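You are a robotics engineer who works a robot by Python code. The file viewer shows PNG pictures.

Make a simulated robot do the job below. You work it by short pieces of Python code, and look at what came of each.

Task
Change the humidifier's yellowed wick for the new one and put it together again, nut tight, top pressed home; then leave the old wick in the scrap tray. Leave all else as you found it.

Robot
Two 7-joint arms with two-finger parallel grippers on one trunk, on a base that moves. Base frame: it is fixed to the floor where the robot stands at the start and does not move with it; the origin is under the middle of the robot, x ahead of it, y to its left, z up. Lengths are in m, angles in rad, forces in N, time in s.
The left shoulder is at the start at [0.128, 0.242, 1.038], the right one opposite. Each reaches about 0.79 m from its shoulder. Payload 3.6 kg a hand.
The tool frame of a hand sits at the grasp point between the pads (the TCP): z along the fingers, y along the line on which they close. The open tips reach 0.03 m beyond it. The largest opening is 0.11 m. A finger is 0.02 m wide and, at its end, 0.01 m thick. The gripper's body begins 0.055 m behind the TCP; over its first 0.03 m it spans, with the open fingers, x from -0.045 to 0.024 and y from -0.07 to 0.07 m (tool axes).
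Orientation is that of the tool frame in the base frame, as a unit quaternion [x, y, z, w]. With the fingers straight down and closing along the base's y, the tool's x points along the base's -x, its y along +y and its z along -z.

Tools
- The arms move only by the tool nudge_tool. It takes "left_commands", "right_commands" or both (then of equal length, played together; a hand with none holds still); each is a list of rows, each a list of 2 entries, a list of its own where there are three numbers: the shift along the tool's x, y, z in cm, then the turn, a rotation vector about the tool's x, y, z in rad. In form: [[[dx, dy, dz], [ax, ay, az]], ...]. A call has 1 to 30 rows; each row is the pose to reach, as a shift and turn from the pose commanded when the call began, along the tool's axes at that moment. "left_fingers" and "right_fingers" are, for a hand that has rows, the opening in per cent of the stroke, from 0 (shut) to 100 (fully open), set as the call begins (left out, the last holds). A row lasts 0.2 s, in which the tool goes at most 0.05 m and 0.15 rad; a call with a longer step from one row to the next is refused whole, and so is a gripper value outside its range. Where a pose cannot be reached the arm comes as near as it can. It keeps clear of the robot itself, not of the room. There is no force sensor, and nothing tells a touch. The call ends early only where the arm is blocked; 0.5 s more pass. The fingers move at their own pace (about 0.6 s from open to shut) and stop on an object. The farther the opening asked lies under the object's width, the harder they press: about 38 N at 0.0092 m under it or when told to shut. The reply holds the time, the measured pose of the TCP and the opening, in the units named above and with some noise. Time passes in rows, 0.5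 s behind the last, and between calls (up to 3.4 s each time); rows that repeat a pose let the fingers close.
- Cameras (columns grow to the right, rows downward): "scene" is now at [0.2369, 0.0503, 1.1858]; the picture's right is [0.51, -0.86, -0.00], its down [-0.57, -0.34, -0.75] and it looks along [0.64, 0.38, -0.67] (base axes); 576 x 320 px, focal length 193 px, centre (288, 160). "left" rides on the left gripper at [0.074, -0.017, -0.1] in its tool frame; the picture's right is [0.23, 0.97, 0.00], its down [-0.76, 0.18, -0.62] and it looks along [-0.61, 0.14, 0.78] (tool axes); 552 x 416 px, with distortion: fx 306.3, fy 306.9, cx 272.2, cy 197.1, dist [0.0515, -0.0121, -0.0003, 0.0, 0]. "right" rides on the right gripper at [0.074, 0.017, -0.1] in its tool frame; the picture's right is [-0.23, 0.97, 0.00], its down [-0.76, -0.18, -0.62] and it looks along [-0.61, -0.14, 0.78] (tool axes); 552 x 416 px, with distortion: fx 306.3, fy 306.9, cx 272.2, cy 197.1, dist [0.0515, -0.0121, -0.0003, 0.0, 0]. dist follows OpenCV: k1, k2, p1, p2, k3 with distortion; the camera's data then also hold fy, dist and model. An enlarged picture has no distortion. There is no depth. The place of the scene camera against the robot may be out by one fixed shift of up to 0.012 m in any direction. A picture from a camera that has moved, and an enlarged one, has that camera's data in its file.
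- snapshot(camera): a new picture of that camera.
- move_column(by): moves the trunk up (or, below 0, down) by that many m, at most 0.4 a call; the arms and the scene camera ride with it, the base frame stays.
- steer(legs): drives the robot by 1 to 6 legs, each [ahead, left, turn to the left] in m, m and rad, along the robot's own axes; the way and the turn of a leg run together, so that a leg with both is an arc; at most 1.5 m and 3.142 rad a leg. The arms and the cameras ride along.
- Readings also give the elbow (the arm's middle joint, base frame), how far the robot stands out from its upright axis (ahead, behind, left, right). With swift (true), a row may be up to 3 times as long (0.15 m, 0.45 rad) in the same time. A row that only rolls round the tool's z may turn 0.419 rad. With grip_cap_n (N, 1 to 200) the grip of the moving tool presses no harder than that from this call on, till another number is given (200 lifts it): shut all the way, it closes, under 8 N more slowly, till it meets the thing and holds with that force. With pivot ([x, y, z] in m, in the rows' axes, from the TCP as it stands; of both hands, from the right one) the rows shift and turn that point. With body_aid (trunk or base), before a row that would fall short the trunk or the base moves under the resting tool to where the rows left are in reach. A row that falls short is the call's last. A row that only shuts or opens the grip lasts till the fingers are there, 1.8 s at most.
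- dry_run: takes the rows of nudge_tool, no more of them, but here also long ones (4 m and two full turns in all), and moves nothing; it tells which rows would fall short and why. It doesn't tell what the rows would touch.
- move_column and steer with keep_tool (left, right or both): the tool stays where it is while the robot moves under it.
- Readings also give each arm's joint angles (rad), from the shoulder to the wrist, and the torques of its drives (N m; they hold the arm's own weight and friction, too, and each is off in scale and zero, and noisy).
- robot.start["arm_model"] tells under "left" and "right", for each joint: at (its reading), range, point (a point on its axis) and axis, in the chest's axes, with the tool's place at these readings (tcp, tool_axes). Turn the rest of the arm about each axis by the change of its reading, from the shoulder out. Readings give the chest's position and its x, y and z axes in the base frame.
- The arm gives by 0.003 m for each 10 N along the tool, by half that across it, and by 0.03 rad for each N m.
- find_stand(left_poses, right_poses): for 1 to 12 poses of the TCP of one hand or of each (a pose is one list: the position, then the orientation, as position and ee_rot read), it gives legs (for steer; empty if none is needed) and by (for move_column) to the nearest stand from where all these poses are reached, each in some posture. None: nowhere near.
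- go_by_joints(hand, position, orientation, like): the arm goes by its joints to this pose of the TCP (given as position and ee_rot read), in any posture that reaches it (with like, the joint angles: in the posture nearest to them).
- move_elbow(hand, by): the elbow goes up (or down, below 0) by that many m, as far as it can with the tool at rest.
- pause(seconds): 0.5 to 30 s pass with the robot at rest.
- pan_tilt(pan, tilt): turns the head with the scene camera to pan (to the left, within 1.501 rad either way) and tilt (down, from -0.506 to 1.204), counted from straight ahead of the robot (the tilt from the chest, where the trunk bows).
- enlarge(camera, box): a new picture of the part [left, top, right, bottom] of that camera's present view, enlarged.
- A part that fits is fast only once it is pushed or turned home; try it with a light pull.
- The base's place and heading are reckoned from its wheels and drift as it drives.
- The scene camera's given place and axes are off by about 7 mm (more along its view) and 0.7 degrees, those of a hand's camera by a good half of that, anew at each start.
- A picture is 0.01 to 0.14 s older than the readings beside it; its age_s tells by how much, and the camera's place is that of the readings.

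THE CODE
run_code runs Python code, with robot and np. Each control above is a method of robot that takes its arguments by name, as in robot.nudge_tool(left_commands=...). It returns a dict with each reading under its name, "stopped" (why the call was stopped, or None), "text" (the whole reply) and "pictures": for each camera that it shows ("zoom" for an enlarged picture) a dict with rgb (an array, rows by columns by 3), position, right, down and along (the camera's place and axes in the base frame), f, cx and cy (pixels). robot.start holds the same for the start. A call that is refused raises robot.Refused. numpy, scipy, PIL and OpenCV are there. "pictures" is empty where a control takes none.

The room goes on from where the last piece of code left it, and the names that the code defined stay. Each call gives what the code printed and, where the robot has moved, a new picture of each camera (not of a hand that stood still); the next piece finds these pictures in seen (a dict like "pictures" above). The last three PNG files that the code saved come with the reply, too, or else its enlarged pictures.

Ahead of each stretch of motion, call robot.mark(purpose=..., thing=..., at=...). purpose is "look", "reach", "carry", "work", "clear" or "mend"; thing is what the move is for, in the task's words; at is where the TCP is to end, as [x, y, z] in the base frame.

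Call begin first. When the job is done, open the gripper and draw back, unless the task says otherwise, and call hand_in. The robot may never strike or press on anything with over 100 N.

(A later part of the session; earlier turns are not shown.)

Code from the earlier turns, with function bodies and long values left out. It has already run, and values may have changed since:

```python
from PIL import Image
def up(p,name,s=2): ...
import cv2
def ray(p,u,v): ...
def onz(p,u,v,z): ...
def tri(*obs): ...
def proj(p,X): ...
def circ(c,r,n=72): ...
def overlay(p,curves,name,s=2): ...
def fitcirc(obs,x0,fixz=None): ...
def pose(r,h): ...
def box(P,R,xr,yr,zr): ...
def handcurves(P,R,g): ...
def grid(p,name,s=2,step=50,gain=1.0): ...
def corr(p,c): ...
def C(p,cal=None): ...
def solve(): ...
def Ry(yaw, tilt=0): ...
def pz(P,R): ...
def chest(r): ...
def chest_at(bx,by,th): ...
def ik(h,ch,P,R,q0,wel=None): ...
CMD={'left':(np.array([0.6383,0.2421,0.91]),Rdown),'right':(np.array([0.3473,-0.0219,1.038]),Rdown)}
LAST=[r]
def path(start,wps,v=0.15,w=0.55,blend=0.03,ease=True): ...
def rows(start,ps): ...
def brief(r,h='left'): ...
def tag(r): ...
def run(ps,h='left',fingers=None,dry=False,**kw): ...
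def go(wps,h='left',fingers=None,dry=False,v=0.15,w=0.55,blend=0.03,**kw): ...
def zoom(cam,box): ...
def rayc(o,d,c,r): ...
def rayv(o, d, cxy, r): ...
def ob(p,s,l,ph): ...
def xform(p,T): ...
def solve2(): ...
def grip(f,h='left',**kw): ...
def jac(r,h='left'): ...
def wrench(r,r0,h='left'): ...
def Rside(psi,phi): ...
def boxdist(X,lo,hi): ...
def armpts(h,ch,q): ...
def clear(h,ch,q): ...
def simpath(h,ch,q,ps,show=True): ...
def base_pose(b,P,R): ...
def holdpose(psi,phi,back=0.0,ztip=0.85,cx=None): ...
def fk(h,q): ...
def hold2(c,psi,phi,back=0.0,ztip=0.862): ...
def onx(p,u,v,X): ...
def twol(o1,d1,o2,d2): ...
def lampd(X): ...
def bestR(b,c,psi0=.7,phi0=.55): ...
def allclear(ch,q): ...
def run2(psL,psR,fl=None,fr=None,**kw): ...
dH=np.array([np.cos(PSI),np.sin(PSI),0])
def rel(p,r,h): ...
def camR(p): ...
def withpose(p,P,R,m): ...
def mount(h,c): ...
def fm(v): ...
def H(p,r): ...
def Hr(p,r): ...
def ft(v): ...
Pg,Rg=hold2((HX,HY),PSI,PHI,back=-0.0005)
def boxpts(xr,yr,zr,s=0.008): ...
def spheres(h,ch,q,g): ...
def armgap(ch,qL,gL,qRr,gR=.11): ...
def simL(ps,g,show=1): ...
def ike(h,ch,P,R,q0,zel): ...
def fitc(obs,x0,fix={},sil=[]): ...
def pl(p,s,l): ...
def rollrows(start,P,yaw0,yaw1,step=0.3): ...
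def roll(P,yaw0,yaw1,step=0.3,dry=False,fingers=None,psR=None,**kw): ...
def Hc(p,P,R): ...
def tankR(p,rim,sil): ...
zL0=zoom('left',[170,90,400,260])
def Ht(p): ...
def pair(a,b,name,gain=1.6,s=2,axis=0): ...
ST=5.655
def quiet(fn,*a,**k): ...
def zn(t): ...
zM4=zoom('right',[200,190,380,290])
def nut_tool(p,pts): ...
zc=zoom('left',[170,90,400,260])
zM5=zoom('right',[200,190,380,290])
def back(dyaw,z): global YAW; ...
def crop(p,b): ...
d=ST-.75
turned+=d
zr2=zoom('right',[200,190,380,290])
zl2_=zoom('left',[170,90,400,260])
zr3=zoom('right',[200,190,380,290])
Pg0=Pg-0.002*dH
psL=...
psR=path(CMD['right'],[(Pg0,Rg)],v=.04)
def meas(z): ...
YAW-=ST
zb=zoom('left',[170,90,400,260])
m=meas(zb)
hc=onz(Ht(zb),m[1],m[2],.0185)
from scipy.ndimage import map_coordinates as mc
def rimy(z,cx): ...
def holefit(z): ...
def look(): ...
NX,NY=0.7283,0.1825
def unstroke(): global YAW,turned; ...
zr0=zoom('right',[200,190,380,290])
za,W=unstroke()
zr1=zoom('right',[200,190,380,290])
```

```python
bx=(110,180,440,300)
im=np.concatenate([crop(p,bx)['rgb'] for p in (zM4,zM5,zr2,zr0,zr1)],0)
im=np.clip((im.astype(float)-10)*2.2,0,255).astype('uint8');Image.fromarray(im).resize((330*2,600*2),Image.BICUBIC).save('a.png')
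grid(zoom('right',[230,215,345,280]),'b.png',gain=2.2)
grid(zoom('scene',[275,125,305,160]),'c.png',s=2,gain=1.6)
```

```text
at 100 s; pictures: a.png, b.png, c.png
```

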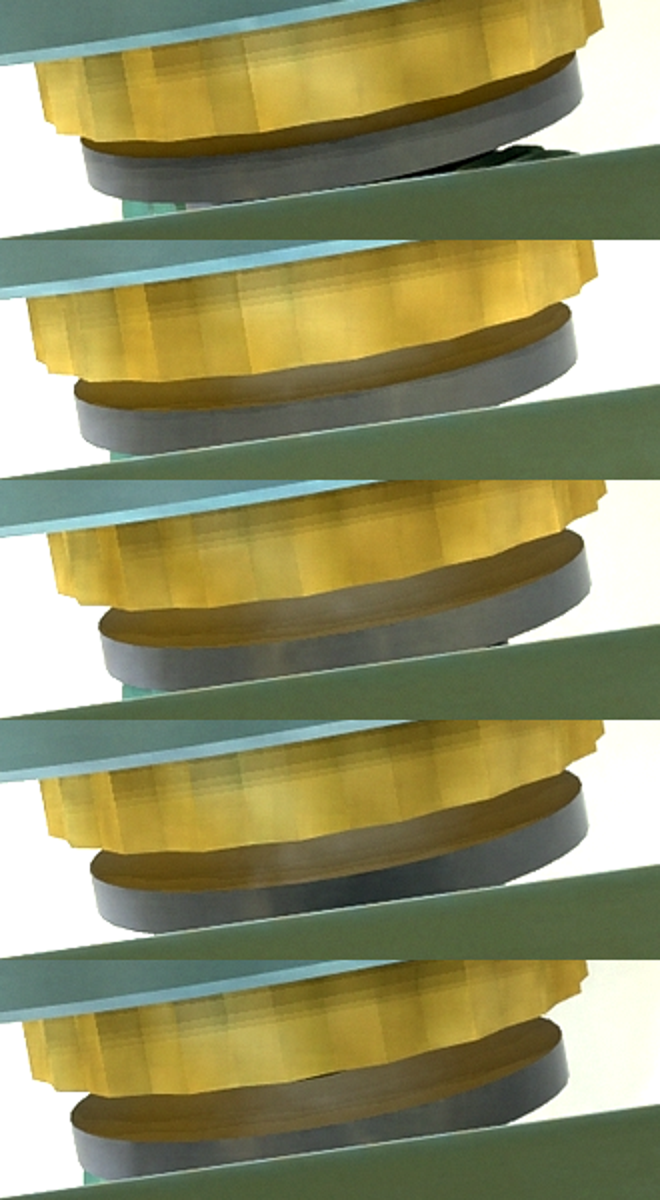

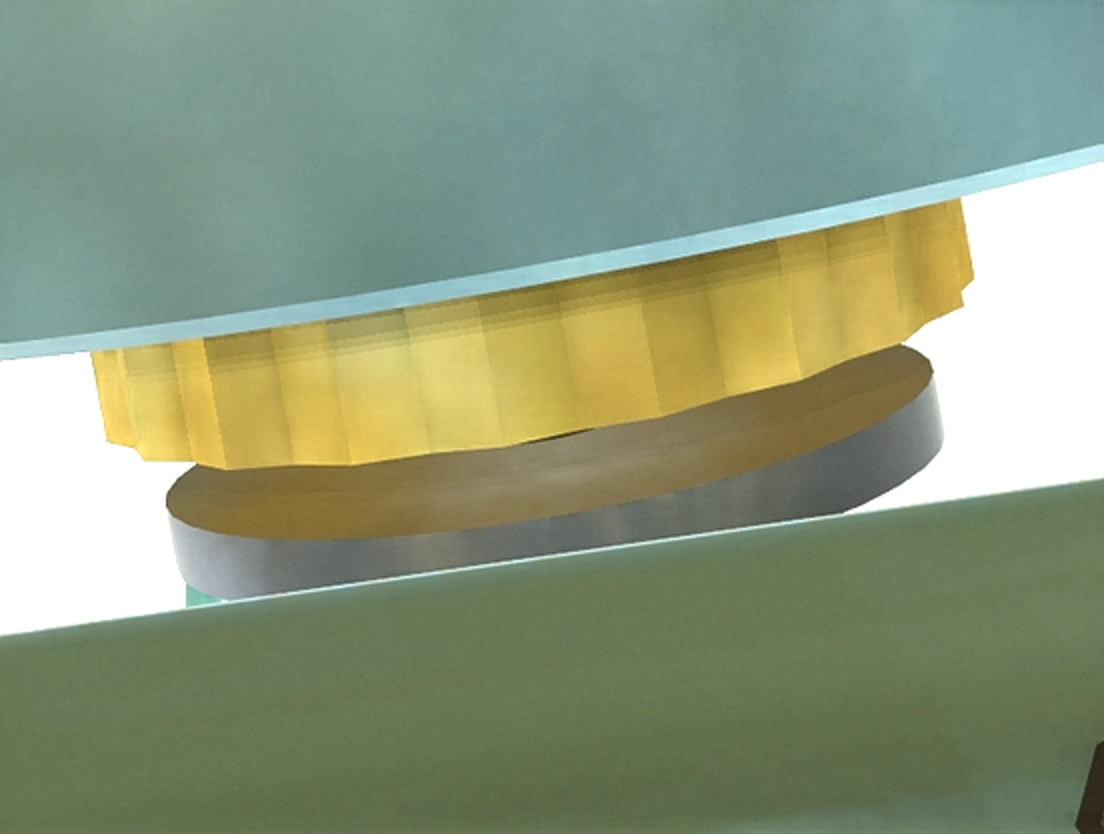

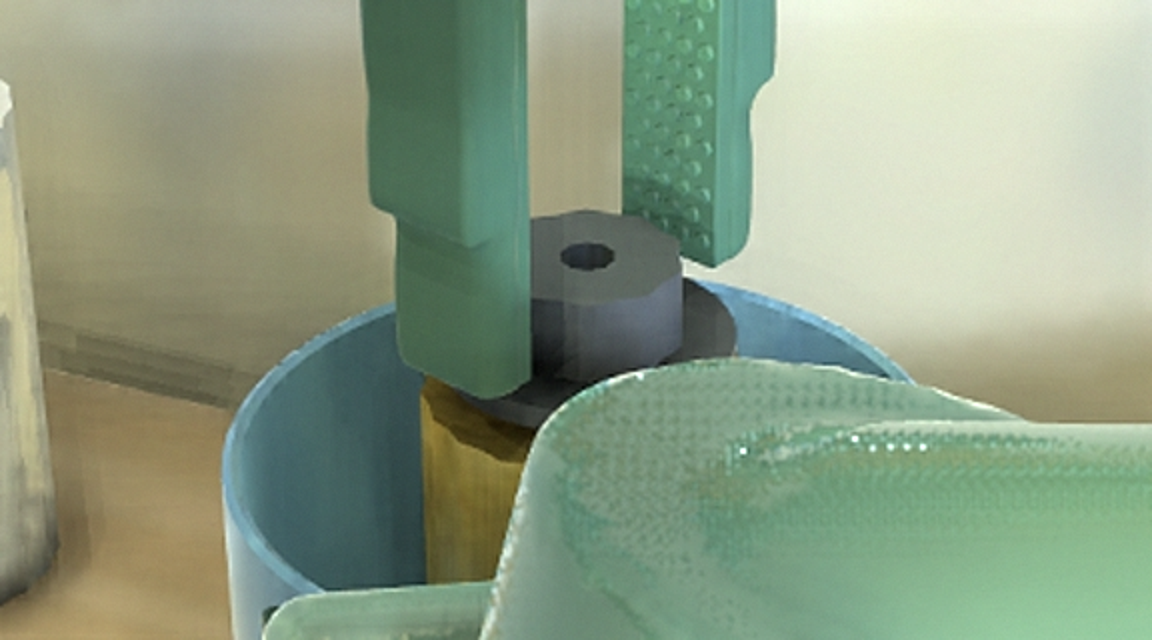

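```python
PITCH=0.0011
NX,NY=0.7285,0.1812
r=roll((NX,NY,zn(turned)),YAW,YAW-ST,step=.41,swift=True);YAW-=ST
zb,W=look();grid(zb,'a.png',gain=1.6)
```

```text
t 103.5 stopped None P [0.7288 0.1816 0.9461] err mm [0.3 0.4 1.6] rot err [ 0.001  0.002 -0.001] gap 0.0439
  q [1.794, 0.26, -0.899, 0.89, 2.176, -2.662, -2.827] tau [17.25, 0.3, 5.87, 3.29, -0.1, -0.17, 0.12] elbow [0.4757, 0.2796, 1.0281] chest [0.1576, -0.0303, 1.0433]
["left joints allow a turn about the tool's z of: [0.175, -6.283]"]
turns 4.50 yaw -4.40 hole 266.2 168.3 rim-hole 112.4 W [0.7287 0.1804 0.9445]
at 103 s; pictures: scene, left, a.png
```

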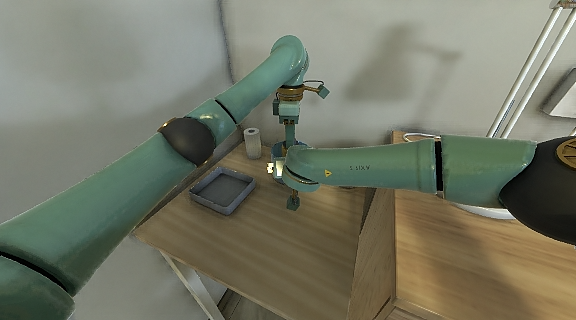

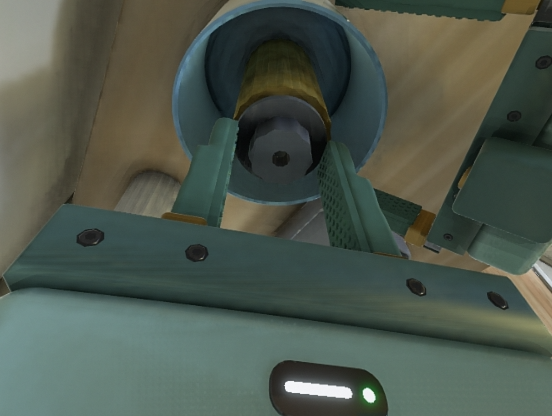

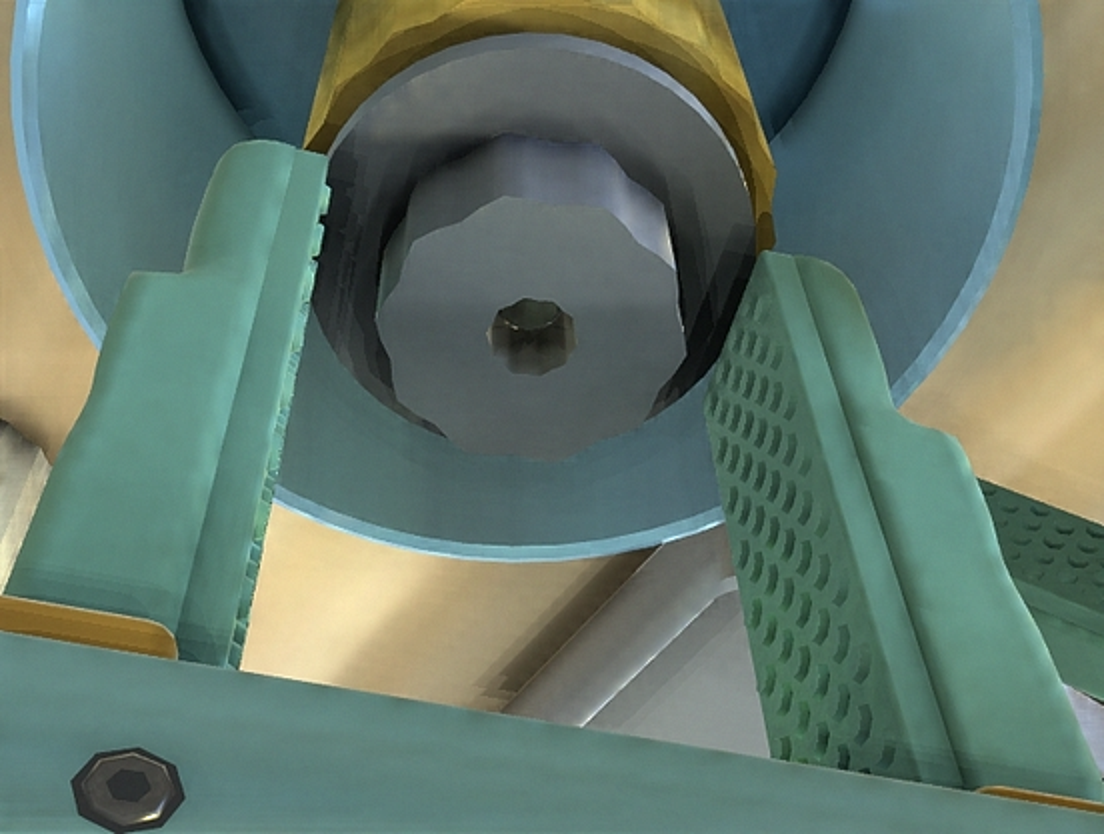

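```python
NX,NY=0.7286,0.1803
robot.mark(purpose='work',thing='nut',at=[NX,NY,zn(turned)+.005])
quiet(run,[(np.array([NX,NY,zn(turned)-.0005]),CMD['left'][1])]*2,fingers=0)
zr2=zoom('right',[200,190,380,290]);zl2_=zoom('left',[170,90,400,260])
r=roll((NX,NY,zn(turned)+.005),YAW,YAW+.628,step=.145);YAW+=.628
zr3=zoom('right',[200,190,380,290]);pair(zr2,zr3,'a.png',2.0,s=1,axis=1);pair(zl2_,zoom('left',[170,90,400,260]),'b.png',1.6,s=1,axis=1)
```

```text
t 105.8 stopped None P [0.7269 0.1811 0.9504] err mm [-1.7  0.8  0.9] rot err [ 0.002 -0.001  0.004] gap 0.0274
  q [1.861, 0.29, -1.061, 0.881, 2.224, -2.529, -2.269] tau [16.95, 0.42, 6.15, 3.28, 0.05, 0.1, 0.17] elbow [0.4747, 0.2843, 1.0473] chest [0.1574, -0.0302, 1.0434]
["left joints allow a turn about the tool's z of: [0.873, -5.76]"]
at 106 s; pictures: scene, left, a.png, b.png
```

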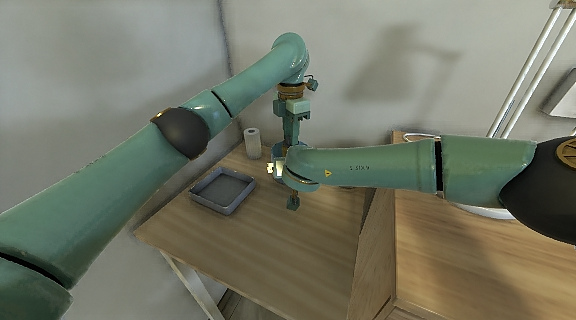

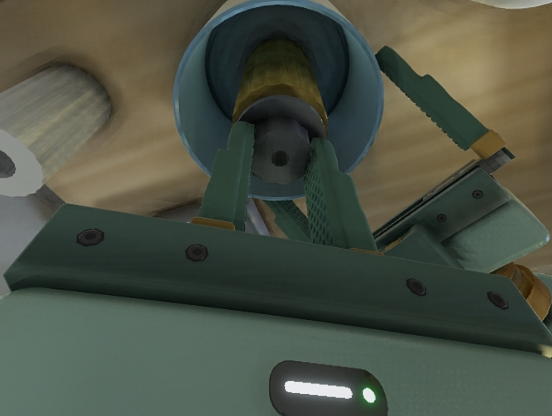

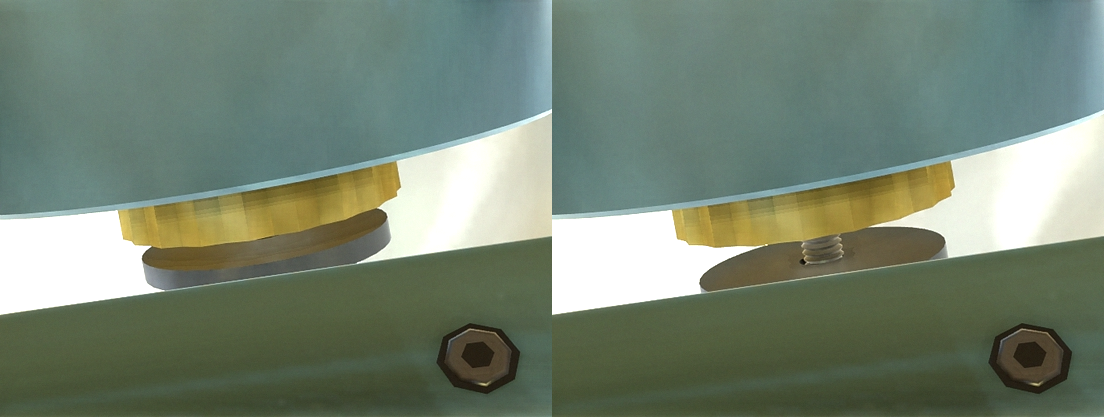

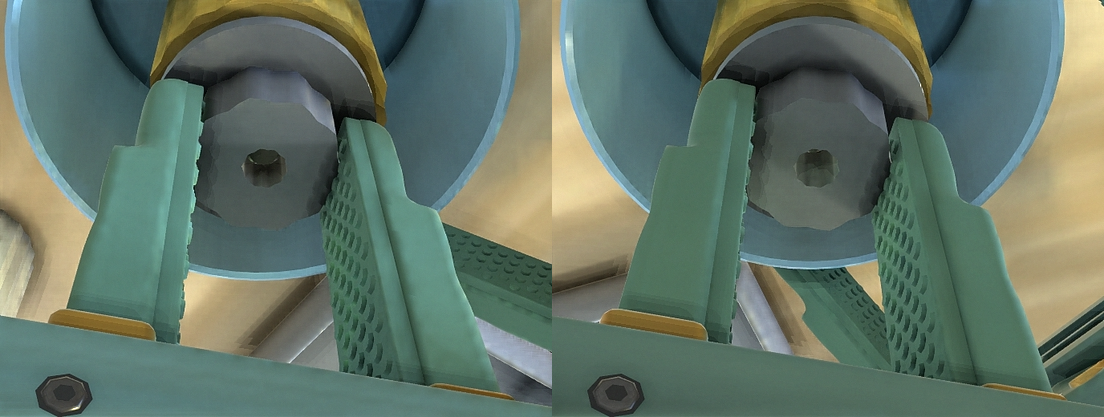

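```python
zN_held=zoom('left',[170,90,400,260])
NS=np.array([0.70,0.29,0.8378]);YS=-1.76
def mk(ps,h='left'):
    # rows with a continuous rotation vector
    return rows(CMD[h],ps)
ps=path(CMD['left'],[((NX,NY,.972),Ry(YAW)),((.715,.235,.985),Ry(-2.7)),((NS[0],NS[1],.955),Ry(YS-.15)),((NS[0],NS[1],.92),Ry(YS)),(NS+[0,0,.012],Ry(YS))],v=.12,w=.68,blend=.012)
ps+=path(ps[-1],[(NS,Ry(YS))],v=.04)
o=simL(ps,.03,3);print(len(ps),max(a[2][1] for a in o),min(a[3][0] for a in o))
print(max((ps[i][1].inv()*ps[i+1][1]).magnitude() for i in range(len(ps)-1)))
sW=robot.snapshot(camera='scene')['pictures']['scene'];sW['cam']='scene'
print([onx(C(sW),u,v,.89) for u,v in [(219,5),(232,80)]])
```

```text
0 [0.729 0.18  0.955] [ 1.87  0.28 -1.06  0.85  2.22 -2.53 -2.29] e 0.0 el [0.474 0.281 1.05 ] gap 0.043 [0.7  0.16 0.94]
3 [0.725 0.194 0.975] [ 1.94  0.31 -1.14  0.85  2.31 -2.53 -2.04] e 0.0 el [0.471 0.291 1.068] gap 0.048 [0.7  0.17 0.95]
6 [0.72  0.213 0.98 ] [ 1.98  0.38 -1.24  0.89  2.37 -2.47 -1.7 ] e 0.0 el [0.464 0.31  1.077] gap 0.06 [0.71 0.18 0.95]
9 [0.715 0.233 0.984] [ 2.03  0.44 -1.34  0.92  2.42 -2.41 -1.36] e 0.0 el [0.456 0.327 1.087] gap 0.076 [0.72 0.2  0.95]
12 [0.708 0.26  0.972] [ 2.04  0.53 -1.42  0.99  2.42 -2.32 -1.05] e 0.0 el [0.445 0.353 1.086] gap 0.082 [0.69 0.26 0.94]
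15 [0.701 0.286 0.957] [ 2.05  0.61 -1.5   1.05  2.41 -2.23 -0.74] e 0.0 el [0.432 0.375 1.085] gap 0.08 [0.68 0.28 0.93]
18 [0.7   0.29  0.895] [ 1.94  0.66 -1.52  1.12  2.27 -2.06 -0.62] e 0.0 el [0.429 0.386 1.056] gap 0.052 [0.68 0.28 0.87]
21 [0.7  0.29 0.85] [ 1.85  0.66 -1.51  1.14  2.17 -1.95 -0.68] e 0.0 el [0.428 0.388 1.033] gap 0.04 [0.66 0.25 0.9 ]
24 [0.7   0.29  0.839] [ 1.83  0.66 -1.51  1.14  2.15 -1.93 -0.69] e 0.0 el [0.428 0.388 1.027] gap 0.033 [0.66 0.25 0.89]
25 [0.7   0.29  0.838] [ 1.83  0.66 -1.51  1.14  2.15 -1.92 -0.69] e 0.0 el [0.428 0.388 1.027] gap 0.032 [0.66 0.25 0.89]
26 0.3883703531772676 0.032
0.12929585846191105
[array([0.89  , 0.487 , 1.2477]), array([0.89  , 0.4856, 1.0295])]
at 106 s; pictures: 208_zoom.png
```

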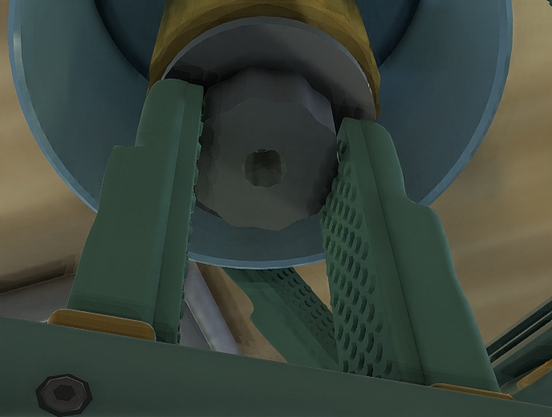

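```python
robot.mark(purpose='carry',thing='nut',at=list(NS))
r=run(ps);YAW=YS;print(r['stands out']);rN=r
zN1=zoom('left',[170,90,400,260])
grid(zoom('scene',[235,115,315,185]),'a.png',s=3,gain=1.4);grid(zoom('right',[330,20,552,200]),'b.png',gain=1.6)
```

```text
t 111.2 stopped None P [0.6992 0.2909 0.8395] err mm [-0.8  0.9  1.7] rot err [ 0.     0.    -0.001] gap 0.0274
  q [1.843, 0.674, -1.531, 1.157, 2.155, -1.916, -0.688] tau [15.18, 1.19, 8.9, 1.57, -0.13, -0.07, 0.19] elbow [0.4266, 0.3918, 1.0289] chest [0.1574, -0.0303, 1.0435]
["left joints allow a turn about the tool's z of: [2.443, -4.014]"]
[0.72, 0.304, 0.478, 0.303]
at 111 s; pictures: scene, left, a.png, b.png
```

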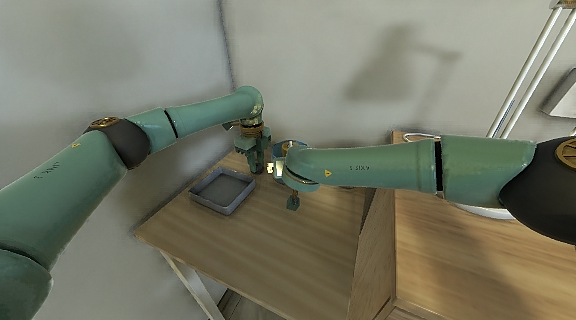

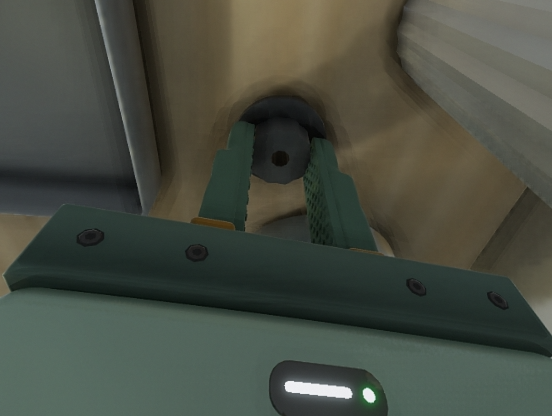

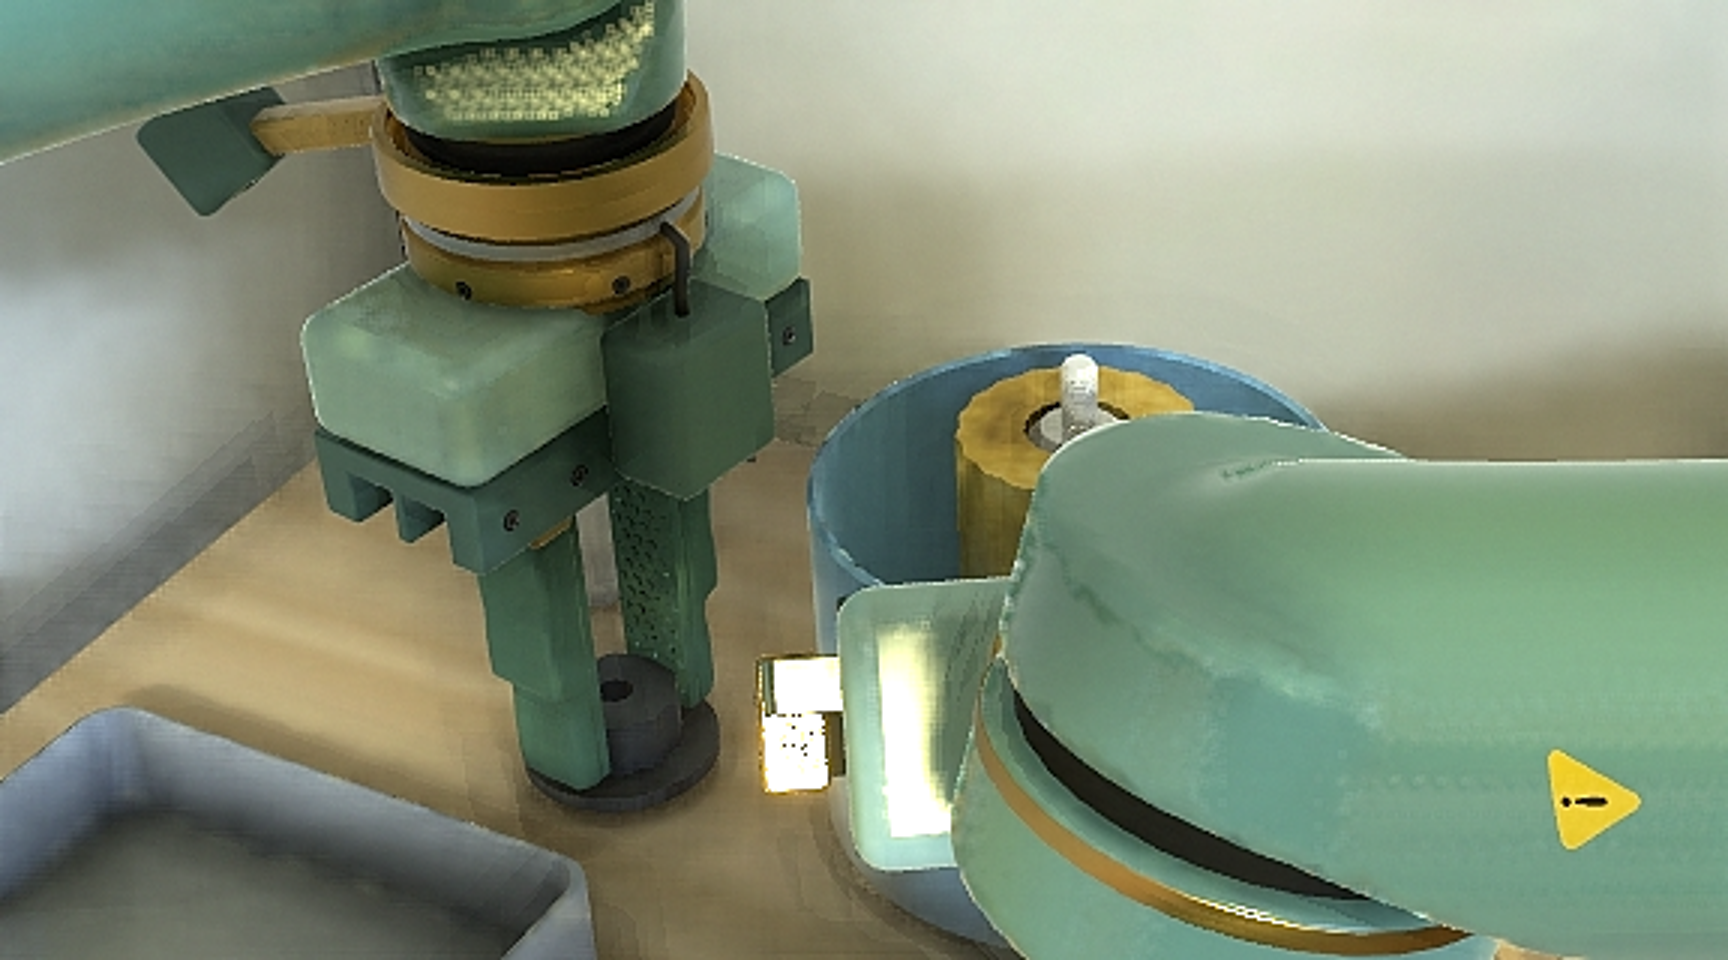

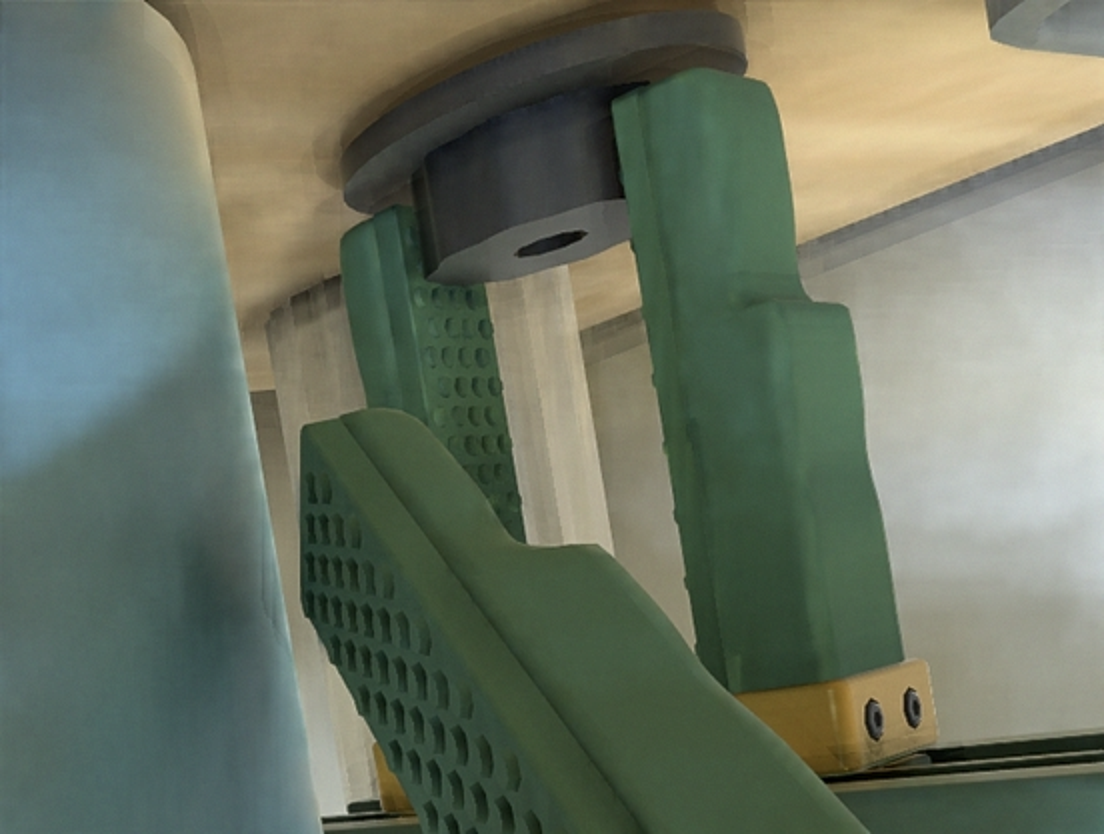

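```python
TW=0.45
def wickgrasp(c,ztop,yaw,depth=0.012,tilt=TW):
    R=Ry(yaw,tilt);return np.array([c[0],c[1],ztop-depth])-R.apply([0,0,0.017]),R
Pw,Rw=wickgrasp((NX,NY),.9035,-.55)
Po,Ro=wickgrasp((.806,.262),.8995,.35)
Pn,Rn=wickgrasp((.7735,.3445),.899,.35)
print(Pw,Po,Pn)
ch=chest(LAST[0]);qL=np.array([1.9,.5,-1.3,1.3,2.,-2,1.3]);qr=np.array(LAST[0]['right_joint angles'])
for nm,P,R in [('w',Pw,Rw),('wup',Pw+[0,0,.13],Rw),('oup',Po+[0,0,.1],Ro),('o',Po,Ro),('n',Pn,Rn),('nup',Pn+[0,0,.1],Rn)]:
    print(nm)
    for ze in (.98,1.05,1.12,1.17):
        q,e,el=ike('left',ch,P,R,qL,ze);print('  ',np.round(q,2),round(e,1),np.round(el,3),*armgap(ch,q,.066,qr))
```

```text
[0.7223 0.1842 0.9068] [0.7991 0.2595 0.9028] [0.7666 0.342  0.9023]
w
   [ 1.6   0.62 -0.99  1.47  1.79 -1.81  0.71] 0.0 [0.427 0.381 0.98 ] 0.005 [0.65 0.16 0.95]
   [ 1.92  0.7  -1.5   1.47  1.92 -1.45  0.62] 0.0 [0.42  0.399 1.05 ] 0.005 [0.65 0.16 0.95]
   [ 2.24  0.66 -2.02  1.47  2.11 -1.11  0.47] 0.0 [0.415 0.388 1.12 ] 0.005 [0.65 0.16 0.95]
   [ 2.45  0.53 -2.38  1.47  2.34 -0.86  0.29] 0.0 [0.411 0.36  1.17 ] 0.005 [0.65 0.16 0.95]
wup
   [ 1.62  0.19 -0.26  1.31  2.23 -3.14  1.42] 0.1 [0.472 0.271 0.985] 0.068 [0.7  0.14 1.  ]
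   [ 1.86  0.53 -0.93  1.31  2.05 -2.14  0.85] 0.0 [0.447 0.357 1.05 ] 0.068 [0.7  0.14 1.  ]
   [ 2.18  0.63 -1.51  1.31  2.21 -1.7   0.65] 0.0 [0.421 0.379 1.12 ] 0.068 [0.7  0.14 1.  ]
   [ 2.42  0.6  -1.92  1.31  2.38 -1.44  0.49] 0.0 [0.404 0.372 1.17 ] 0.068 [0.7  0.14 1.  ]
oup
   [ 1.7   0.01  0.    0.87  0.71 -2.31  1.1 ] 0.7 [0.481 0.223 1.011] 0.052 [0.48 0.22 1.01]
   [ 1.86  0.33 -0.87  0.87  1.49 -2.11  1.35] 0.0 [0.469 0.301 1.05 ] 0.104 [0.69 0.18 1.04]
   [ 2.17  0.42 -1.7   0.87  1.98 -1.69  1.28] 0.0 [0.451 0.32  1.12 ] 0.104 [0.69 0.18 1.04]
   [ 2.4   0.32 -2.31  0.87  2.39 -1.38  1.12] 0.0 [0.44  0.298 1.17 ] 0.104 [0.69 0.18 1.04]
o
   [ 1.62  0.37 -0.81  1.01  1.32 -1.97  1.32] 0.0 [0.46  0.313 0.98 ] 0.04 [0.68 0.18 0.96]
   [ 1.92  0.49 -1.51  1.01  1.7  -1.62  1.35] 0.0 [0.454 0.341 1.05 ] 0.04 [0.68 0.18 0.96]
   [ 2.22  0.41 -2.19  1.01  2.09 -1.24  1.23] 0.0 [0.45  0.322 1.12 ] 0.04 [0.68 0.18 0.96]
   [ 2.41  0.14 -2.88  1.01  2.74 -0.88  0.89] 0.0 [0.449 0.257 1.17 ] 0.04 [0.68 0.18 0.96]
n
   [ 1.59  0.63 -0.87  1.18  1.47 -1.94  1.28] 0.0 [0.424 0.384 0.98 ] 0.07 [0.65 0.26 0.96]
   [ 1.92  0.73 -1.53  1.18  1.72 -1.59  1.27] 0.0 [0.415 0.405 1.05 ] 0.07 [0.65 0.26 0.96]
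   [ 2.26  0.66 -2.17  1.18  2.   -1.22  1.17] 0.0 [0.413 0.39  1.12 ] 0.07 [0.65 0.26 0.96]
   [ 2.45  0.47 -2.67  1.18  2.34 -0.92  0.98] 0.0 [0.418 0.348 1.17 ] 0.07 [0.65 0.26 0.96]
nup
   [ 1.62  0.16  0.04  1.06  0.91 -2.5   1.1 ] 0.1 [0.472 0.271 0.986] 0.095 [0.47 0.27 0.99]
   [ 1.87  0.61 -1.01  1.06  1.69 -2.08  1.32] 0.0 [0.435 0.377 1.05 ] 0.12 [0.66 0.27 1.04]
   [ 2.22  0.66 -1.74  1.06  1.99 -1.67  1.22] 0.0 [0.414 0.388 1.12 ] 0.12 [0.66 0.27 1.04]
   [ 2.45  0.58 -2.25  1.06  2.25 -1.38  1.09] 0.0 [0.405 0.37  1.17 ] 0.12 [0.66 0.27 1.04]
at 111 s; pictures: none, as the robot has not moved
```

```python
Pw,Rw=wickgrasp((NX,NY),.9035,-1.05)
pre=Pw+[0,0,.035]-Rw.apply([0,0,.015])
ps=path(CMD['left'],[(NS+[0,0,.085],Ry(YS)),((.705,.255,.965),Ry(-1.45,.2)),(pre,Rw)],v=.15,w=.6,blend=.03)
o=simL(ps,.066,2);print(len(ps),max(a[2][1] for a in o),min(a[3][0] for a in o))
LASTsave=LAST[0]
q=o[-1][0]
for P in (Pw,Pw+[0,0,.13]):
    q,e,el=ik('left',ch,P,Rw,q);print(np.round(q,2),e,el,armgap(ch,q,.066,qr))
```

```text
0 [0.7   0.29  0.845] [ 1.85  0.66 -1.53  1.14  2.17 -1.93 -0.69] e 0.0 el [0.428 0.388 1.032] gap 0.037 [0.66 0.25 0.9 ]
2 [0.7   0.29  0.897] [ 1.96  0.66 -1.54  1.12  2.28 -2.05 -0.63] e 0.0 el [0.428 0.386 1.059] gap 0.053 [0.67 0.28 0.87]
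4 [0.702 0.277 0.938] [ 2.04  0.63 -1.55  1.07  2.41 -2.1  -0.51] e 0.0 el [0.43 0.38 1.08] gap 0.053 [0.66 0.27 0.91]
6 [0.706 0.254 0.961] [ 2.07  0.62 -1.55  1.05  2.5  -2.04 -0.33] e 0.0 el [0.43  0.376 1.09 ] gap 0.044 [0.66 0.23 0.93]
8 [0.713 0.224 0.96 ] [ 2.05  0.64 -1.52  1.13  2.43 -1.84 -0.18] e 0.0 el [0.427 0.383 1.084] gap 0.033 [0.67 0.19 0.94]
10 [0.721 0.196 0.956] [ 2.02  0.67 -1.51  1.23  2.33 -1.64 -0.04] e 0.0 el [0.425 0.389 1.076] gap 0.028 [0.69 0.16 0.94]
11 [0.722 0.192 0.955] [ 2.02  0.67 -1.51  1.24  2.32 -1.61 -0.02] e 0.0 el [0.425 0.389 1.075] gap 0.027 [0.67 0.18 0.95]
12 0.3891798299136574 0.027
[ 1.93  0.67 -1.52  1.27  2.23 -1.5  -0.07] 1.15743054411996e-05 [0.4269 0.3892 1.0516] (0.017, array([0.65, 0.2 , 0.95]))
[ 2.17  0.58 -1.5   1.08  2.47 -1.8   0.04] 4.6130592003612426e-05 [0.4302 0.3652 1.1177] (0.066, array([0.68, 0.16, 1.  ]))
at 111 s; pictures: none, as the robot has not moved
```

```python
robot.mark(purpose='clear',thing='nut',at=list(NS+[0,0,.085]))
r=quiet(grip,60)
zN2=zoom('left',[170,90,400,260]);print(holefit(zN1),holefit(zN2))
robot.mark(purpose='reach',thing='old wick',at=list(Pw))
r=run(ps);rO=r
zO=zoom('left',[190,50,390,200]);grid(zO,'a.png',gain=1.5)
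zOs=zoom('scene',[245,115,315,185]);grid(zOs,'b.png',s=3,gain=1.4)
```

```text
(np.float64(264.88239187189197), np.float64(168.22680860018983)) (np.float64(265.6106485085917), np.float64(162.90555709561855))
t 114.9 stopped None P [0.721  0.1936 0.9566] err mm [-0.7  1.2  1.3] rot err [-0.002 -0.003  0.002] gap 0.066
  q [2.016, 0.677, -1.506, 1.26, 2.314, -1.606, -0.014] tau [15.19, -0.09, 9.33, 0.58, 0.09, 0.15, 0.07] elbow [0.4221, 0.3914, 1.0737] chest [0.1581, -0.0307, 1.0448]
["left joints allow a turn about the tool's z of: [3.316, -3.316]"]
at 115 s; pictures: scene, left, a.png, b.png
```

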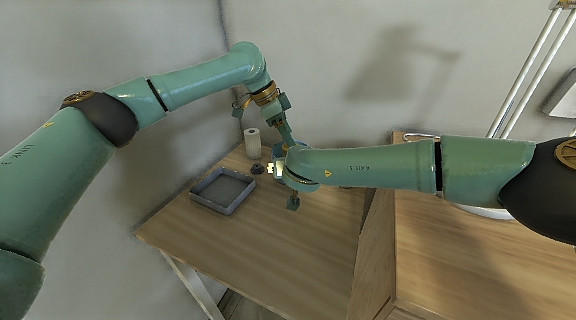

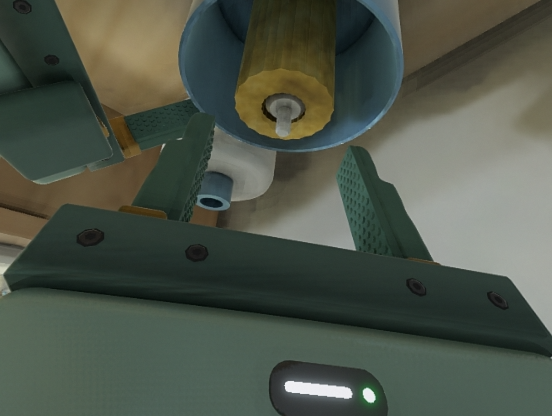

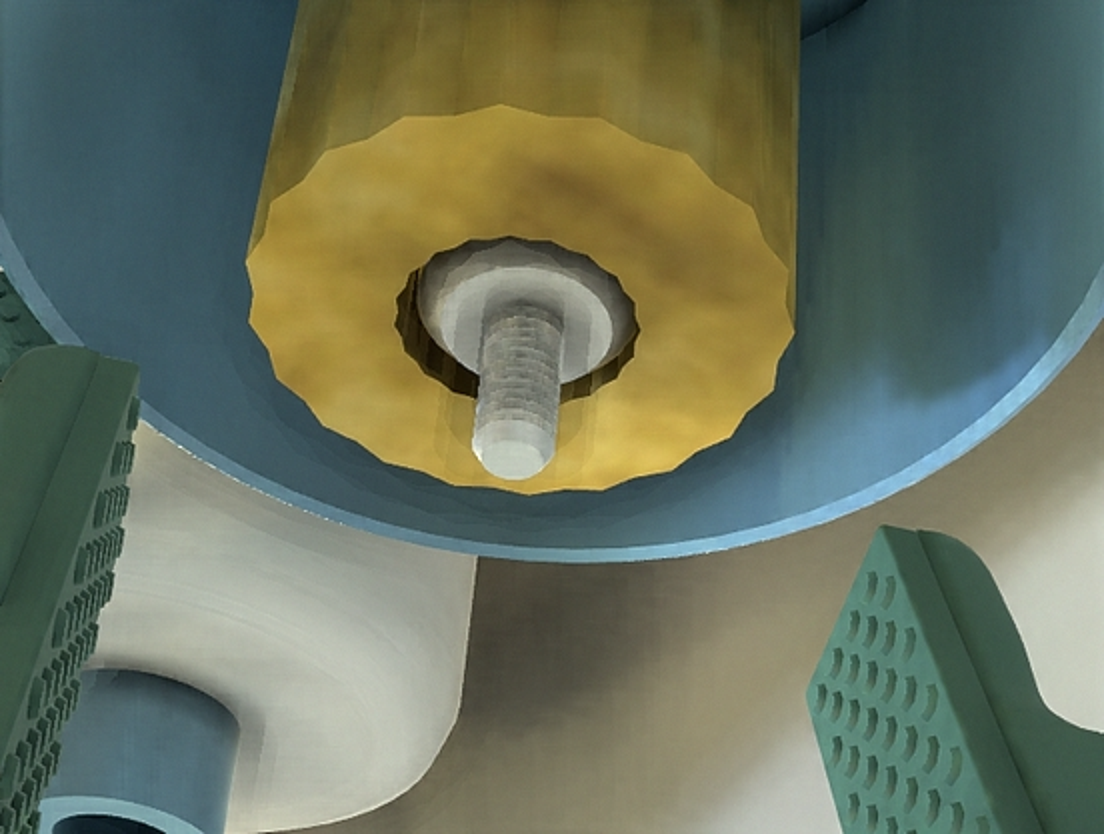

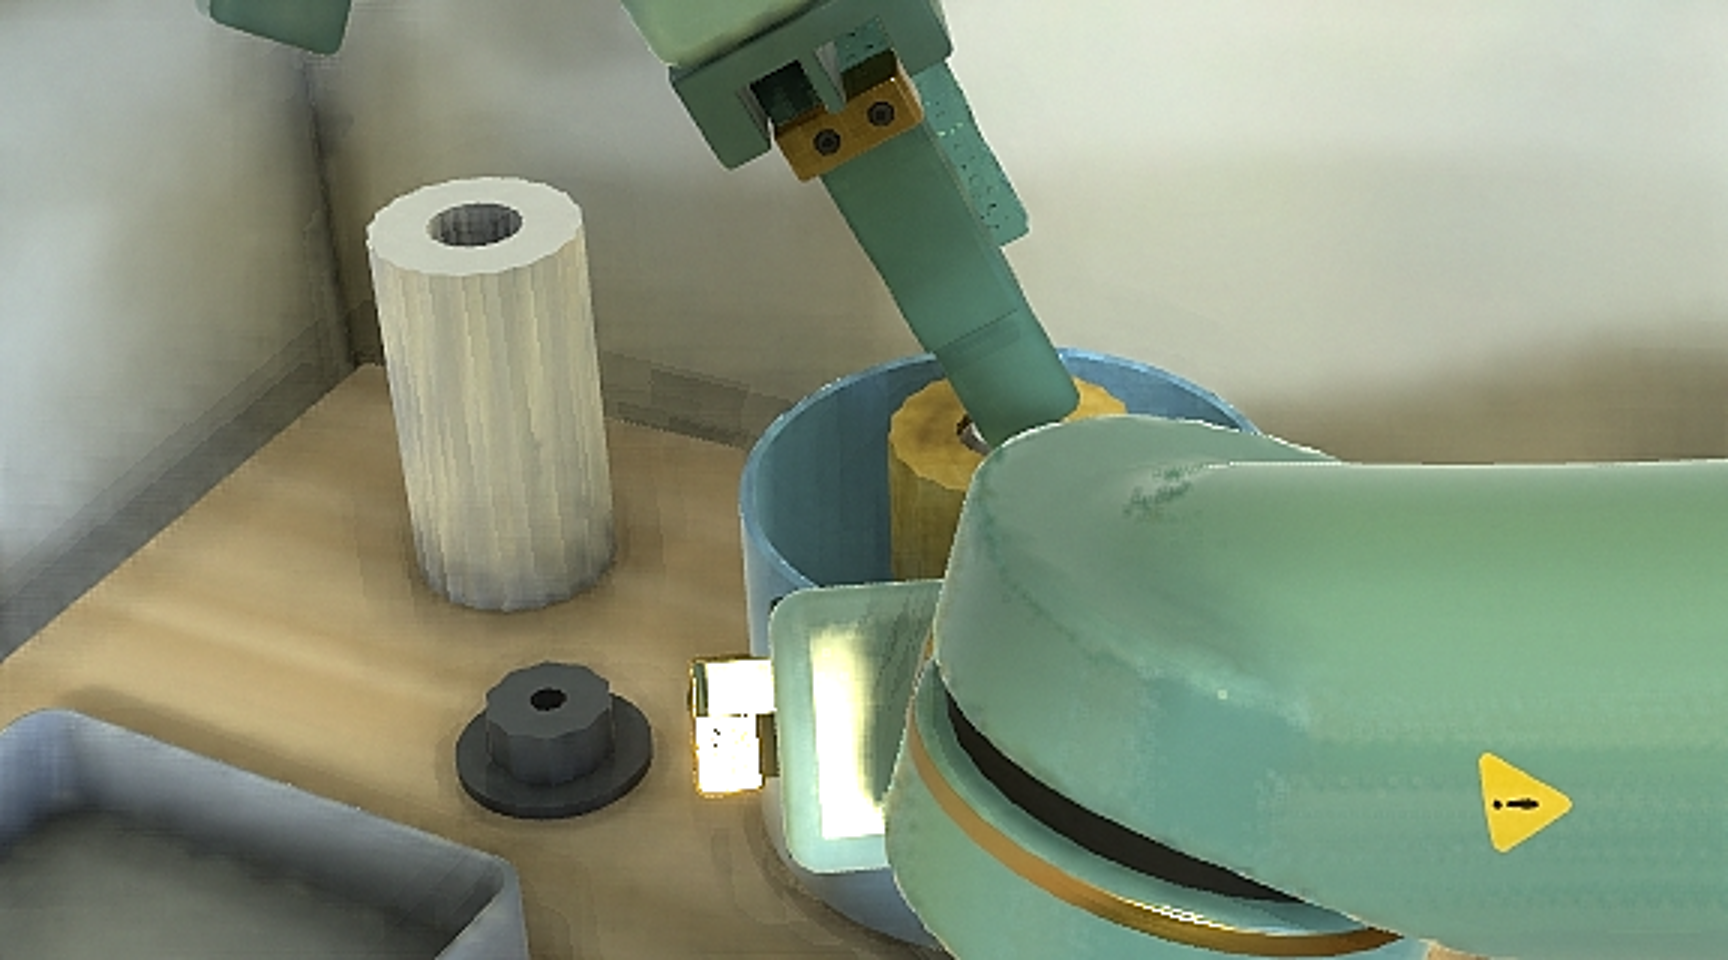

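```python
ZO=Hc(zO,*CMD['left'])
wpts=[(502,103),(406,116),(326,150),(271,203),(245,263),(248,318),(273,371),(317,421),(381,461),(448,486),(527,495),(601,490),(674,470),(732,435),(776,388),(796,331),(789,272),(754,208),(689,154),(601,118)]
print('wick',fitc(pl(ZO,2,wpts),[NX,NY,.0267,.9035],{2:(.0267,.1)}))
fw=fitc(pl(ZO,2,wpts),[NX,NY,.0267,.9035],{3:(.9035,.1)});print('wick z fixed',fw)
print('hole',fitc(pl(ZO,2,[(394,315),(412,270),(465,242),(510,236),(580,252),(625,283),(640,330),(620,372),(420,372),(460,394)]),[NX,NY,.012,.9035],{3:(.9035,.1)}))
print('post',fitc(pl(ZO,2,[(417,300),(430,338),(470,372),(570,383),(610,362),(635,320),(430,268)]),[NX,NY,.0105,.901],{3:(.901,.1)}))
print('post top',fitc(pl(ZO,2,[(437,320),(460,282),(525,265),(590,285),(612,325),(595,365)]),[NX,NY,.008,.9035],{3:(.903,.1)}))
print('rim',fitc(pl(ZO,2,[(0,268),(145,420),(300,510),(480,558),(600,563),(800,537),(950,467),(1100,328)]),[NX,NY,.0603,.888],{2:(.0603,.1)}))
ZS=C(zOs);print('scene tank',fitc(pl(ZS,3,[(740,495),(765,432),(830,382),(920,352),(1070,348),(1170,372),(1250,425),(765,562),(805,588)]),[NX,NY,.0603,.888],{2:(.0603,.1)}))
print('scene new wick',fitc(pl(ZS,3,[(366,238),(385,207),(430,186),(490,177),(550,184),(583,211),(570,243),(520,266),(460,274),(400,268)]),[.77,.345,.0267,.9],{2:(.0267,.1)}),fitc(pl(ZS,3,[(366,238),(385,207),(430,186),(490,177),(550,184),(583,211),(570,243),(520,266),(460,274),(400,268)]),[.77,.345,.0267,.9],{3:(.8995,.1)}))
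print('scene nut',onz(ZS,548/3,699/3,.8185))
```

```text
wick (array([0.7278, 0.1808, 0.0267, 0.9031]), array([ 0.1, -0.1, -0. , -0.1,  0.1,  0. , -0.1,  0.1,  0.1,  0.2, -0. ,
       -0.1, -0. , -0.2,  0. ,  0.1, -0. ,  0.1,  0.1, -0. , -0. ]))
wick z fixed (array([0.7276, 0.1812, 0.0266, 0.9035]), array([ 0.1, -0.1, -0. , -0.1,  0.1,  0. , -0.1,  0.1,  0.1,  0.2, -0. ,
       -0.1, -0. , -0.1,  0. ,  0.1, -0. ,  0.1,  0.1, -0. ,  0. ]))
hole (array([0.7275, 0.1812, 0.0119, 0.9035]), array([-0. ,  0. , -0.1, -0.1, -0. ,  0.2,  0. , -0.2,  0.2, -0.1,  0. ]))
post (array([0.7285, 0.1811, 0.0107, 0.901 ]), array([ 0.1, -0.1,  0. ,  0.1, -0.1,  0. , -0. ,  0. ]))
post top (array([0.7285, 0.1813, 0.0085, 0.903 ]), array([ 0.1, -0.1, -0.1,  0.2, -0. , -0.1,  0. ]))
rim (array([0.7299, 0.18  , 0.0603, 0.8875]), array([ 0.2, -0.3,  0. ,  0.1, -0.2,  0.4, -0. , -0.1, -0. ]))
scene tank (array([0.7343, 0.1854, 0.0603, 0.8852]), array([-0.5, -0.5,  0.1,  0.5,  0.2,  0.3, -0.4,  0.8, -0.1, -0. ]))
scene new wick (array([0.7691, 0.3431, 0.0267, 0.9019]), array([ 0.2, -0.2, -0.2, -0.1,  0.2, -0. ,  0.1, -0.2, -0.3,  0.2, -0. ])) (array([0.773 , 0.3458, 0.0269, 0.8995]), array([ 0.2, -0.2, -0.2, -0.1,  0.2, -0. ,  0.1, -0.2, -0.3,  0.2,  0. ]))
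scene nut [0.6989 0.2908 0.8185]
at 115 s; pictures: none, as the robot has not moved
```

```python
NX,NY=0.7285,0.181
Pw,Rw=wickgrasp((NX-.0003,NY),.9035,-1.05)
r=go([(Pw+[0,0,.02],Rw),(Pw,Rw)],v=.08,blend=.012)
zP0=zoom('left',[160,0,420,260])
r=grip(0,grip_cap_n=14);rP=r
zP1=zoom('left',[160,0,420,260]);pair(zP0,zP1,'a.png',1.5,s=1,axis=1)
robot.mark(purpose='carry',thing='old wick',at=list(Po))
zr0=zoom('right',[0,0,552,416])
r=go([(Pw+[0,0,.03],Rw)],v=.05)
pair(zr0,zoom('right',[0,0,552,416]),'b.png',1.5,s=1,axis=1);grid(zoom('scene',[245,100,335,185]),'c.png',s=2,gain=1.4)
```

```text
t 116.3 stopped None P [0.7245 0.188  0.9087] err mm [-0.   0.6  1.9] rot err [-0.001 -0.002 -0.001] gap 0.066
  q [1.918, 0.675, -1.501, 1.279, 2.22, -1.506, -0.058] tau [14.96, 0.13, 9.89, 1.01, 0.03, 0.24, 0.13] elbow [0.4233, 0.3939, 1.0534] chest [0.1581, -0.0308, 1.0448]
["left joints allow a turn about the tool's z of: [3.142, -3.491]"]
t 118.0 stopped None P [0.7246 0.1879 0.9086] err mm [0.1 0.5 1.8] rot err [ 0.003 -0.006  0.003] gap 0.0524
  q [1.918, 0.677, -1.501, 1.283, 2.213, -1.504, -0.056] tau [15.3, 0.66, 9.84, 1.3, 0.05, 0.32, 0.15] elbow [0.4233, 0.3939, 1.0534] chest [0.158, -0.0307, 1.0448]
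["left joints allow a turn about the tool's z of: [3.142, -3.491]"]
t 119.6 stopped None P [0.7225 0.1884 0.9379] err mm [-2.   1.   1.1] rot err [ 0.002 -0.004 -0.   ] gap 0.0524
  q [1.969, 0.668, -1.489, 1.265, 2.265, -1.574, -0.021] tau [15.54, -0.23, 9.8, 0.86, 0.05, 0.22, 0.13] elbow [0.4261, 0.3913, 1.0661] chest [0.1581, -0.0308, 1.0448]
["left joints allow a turn about the tool's z of: [3.142, -3.491]"]
at 120 s; pictures: scene, left, a.png, b.png, c.png
```

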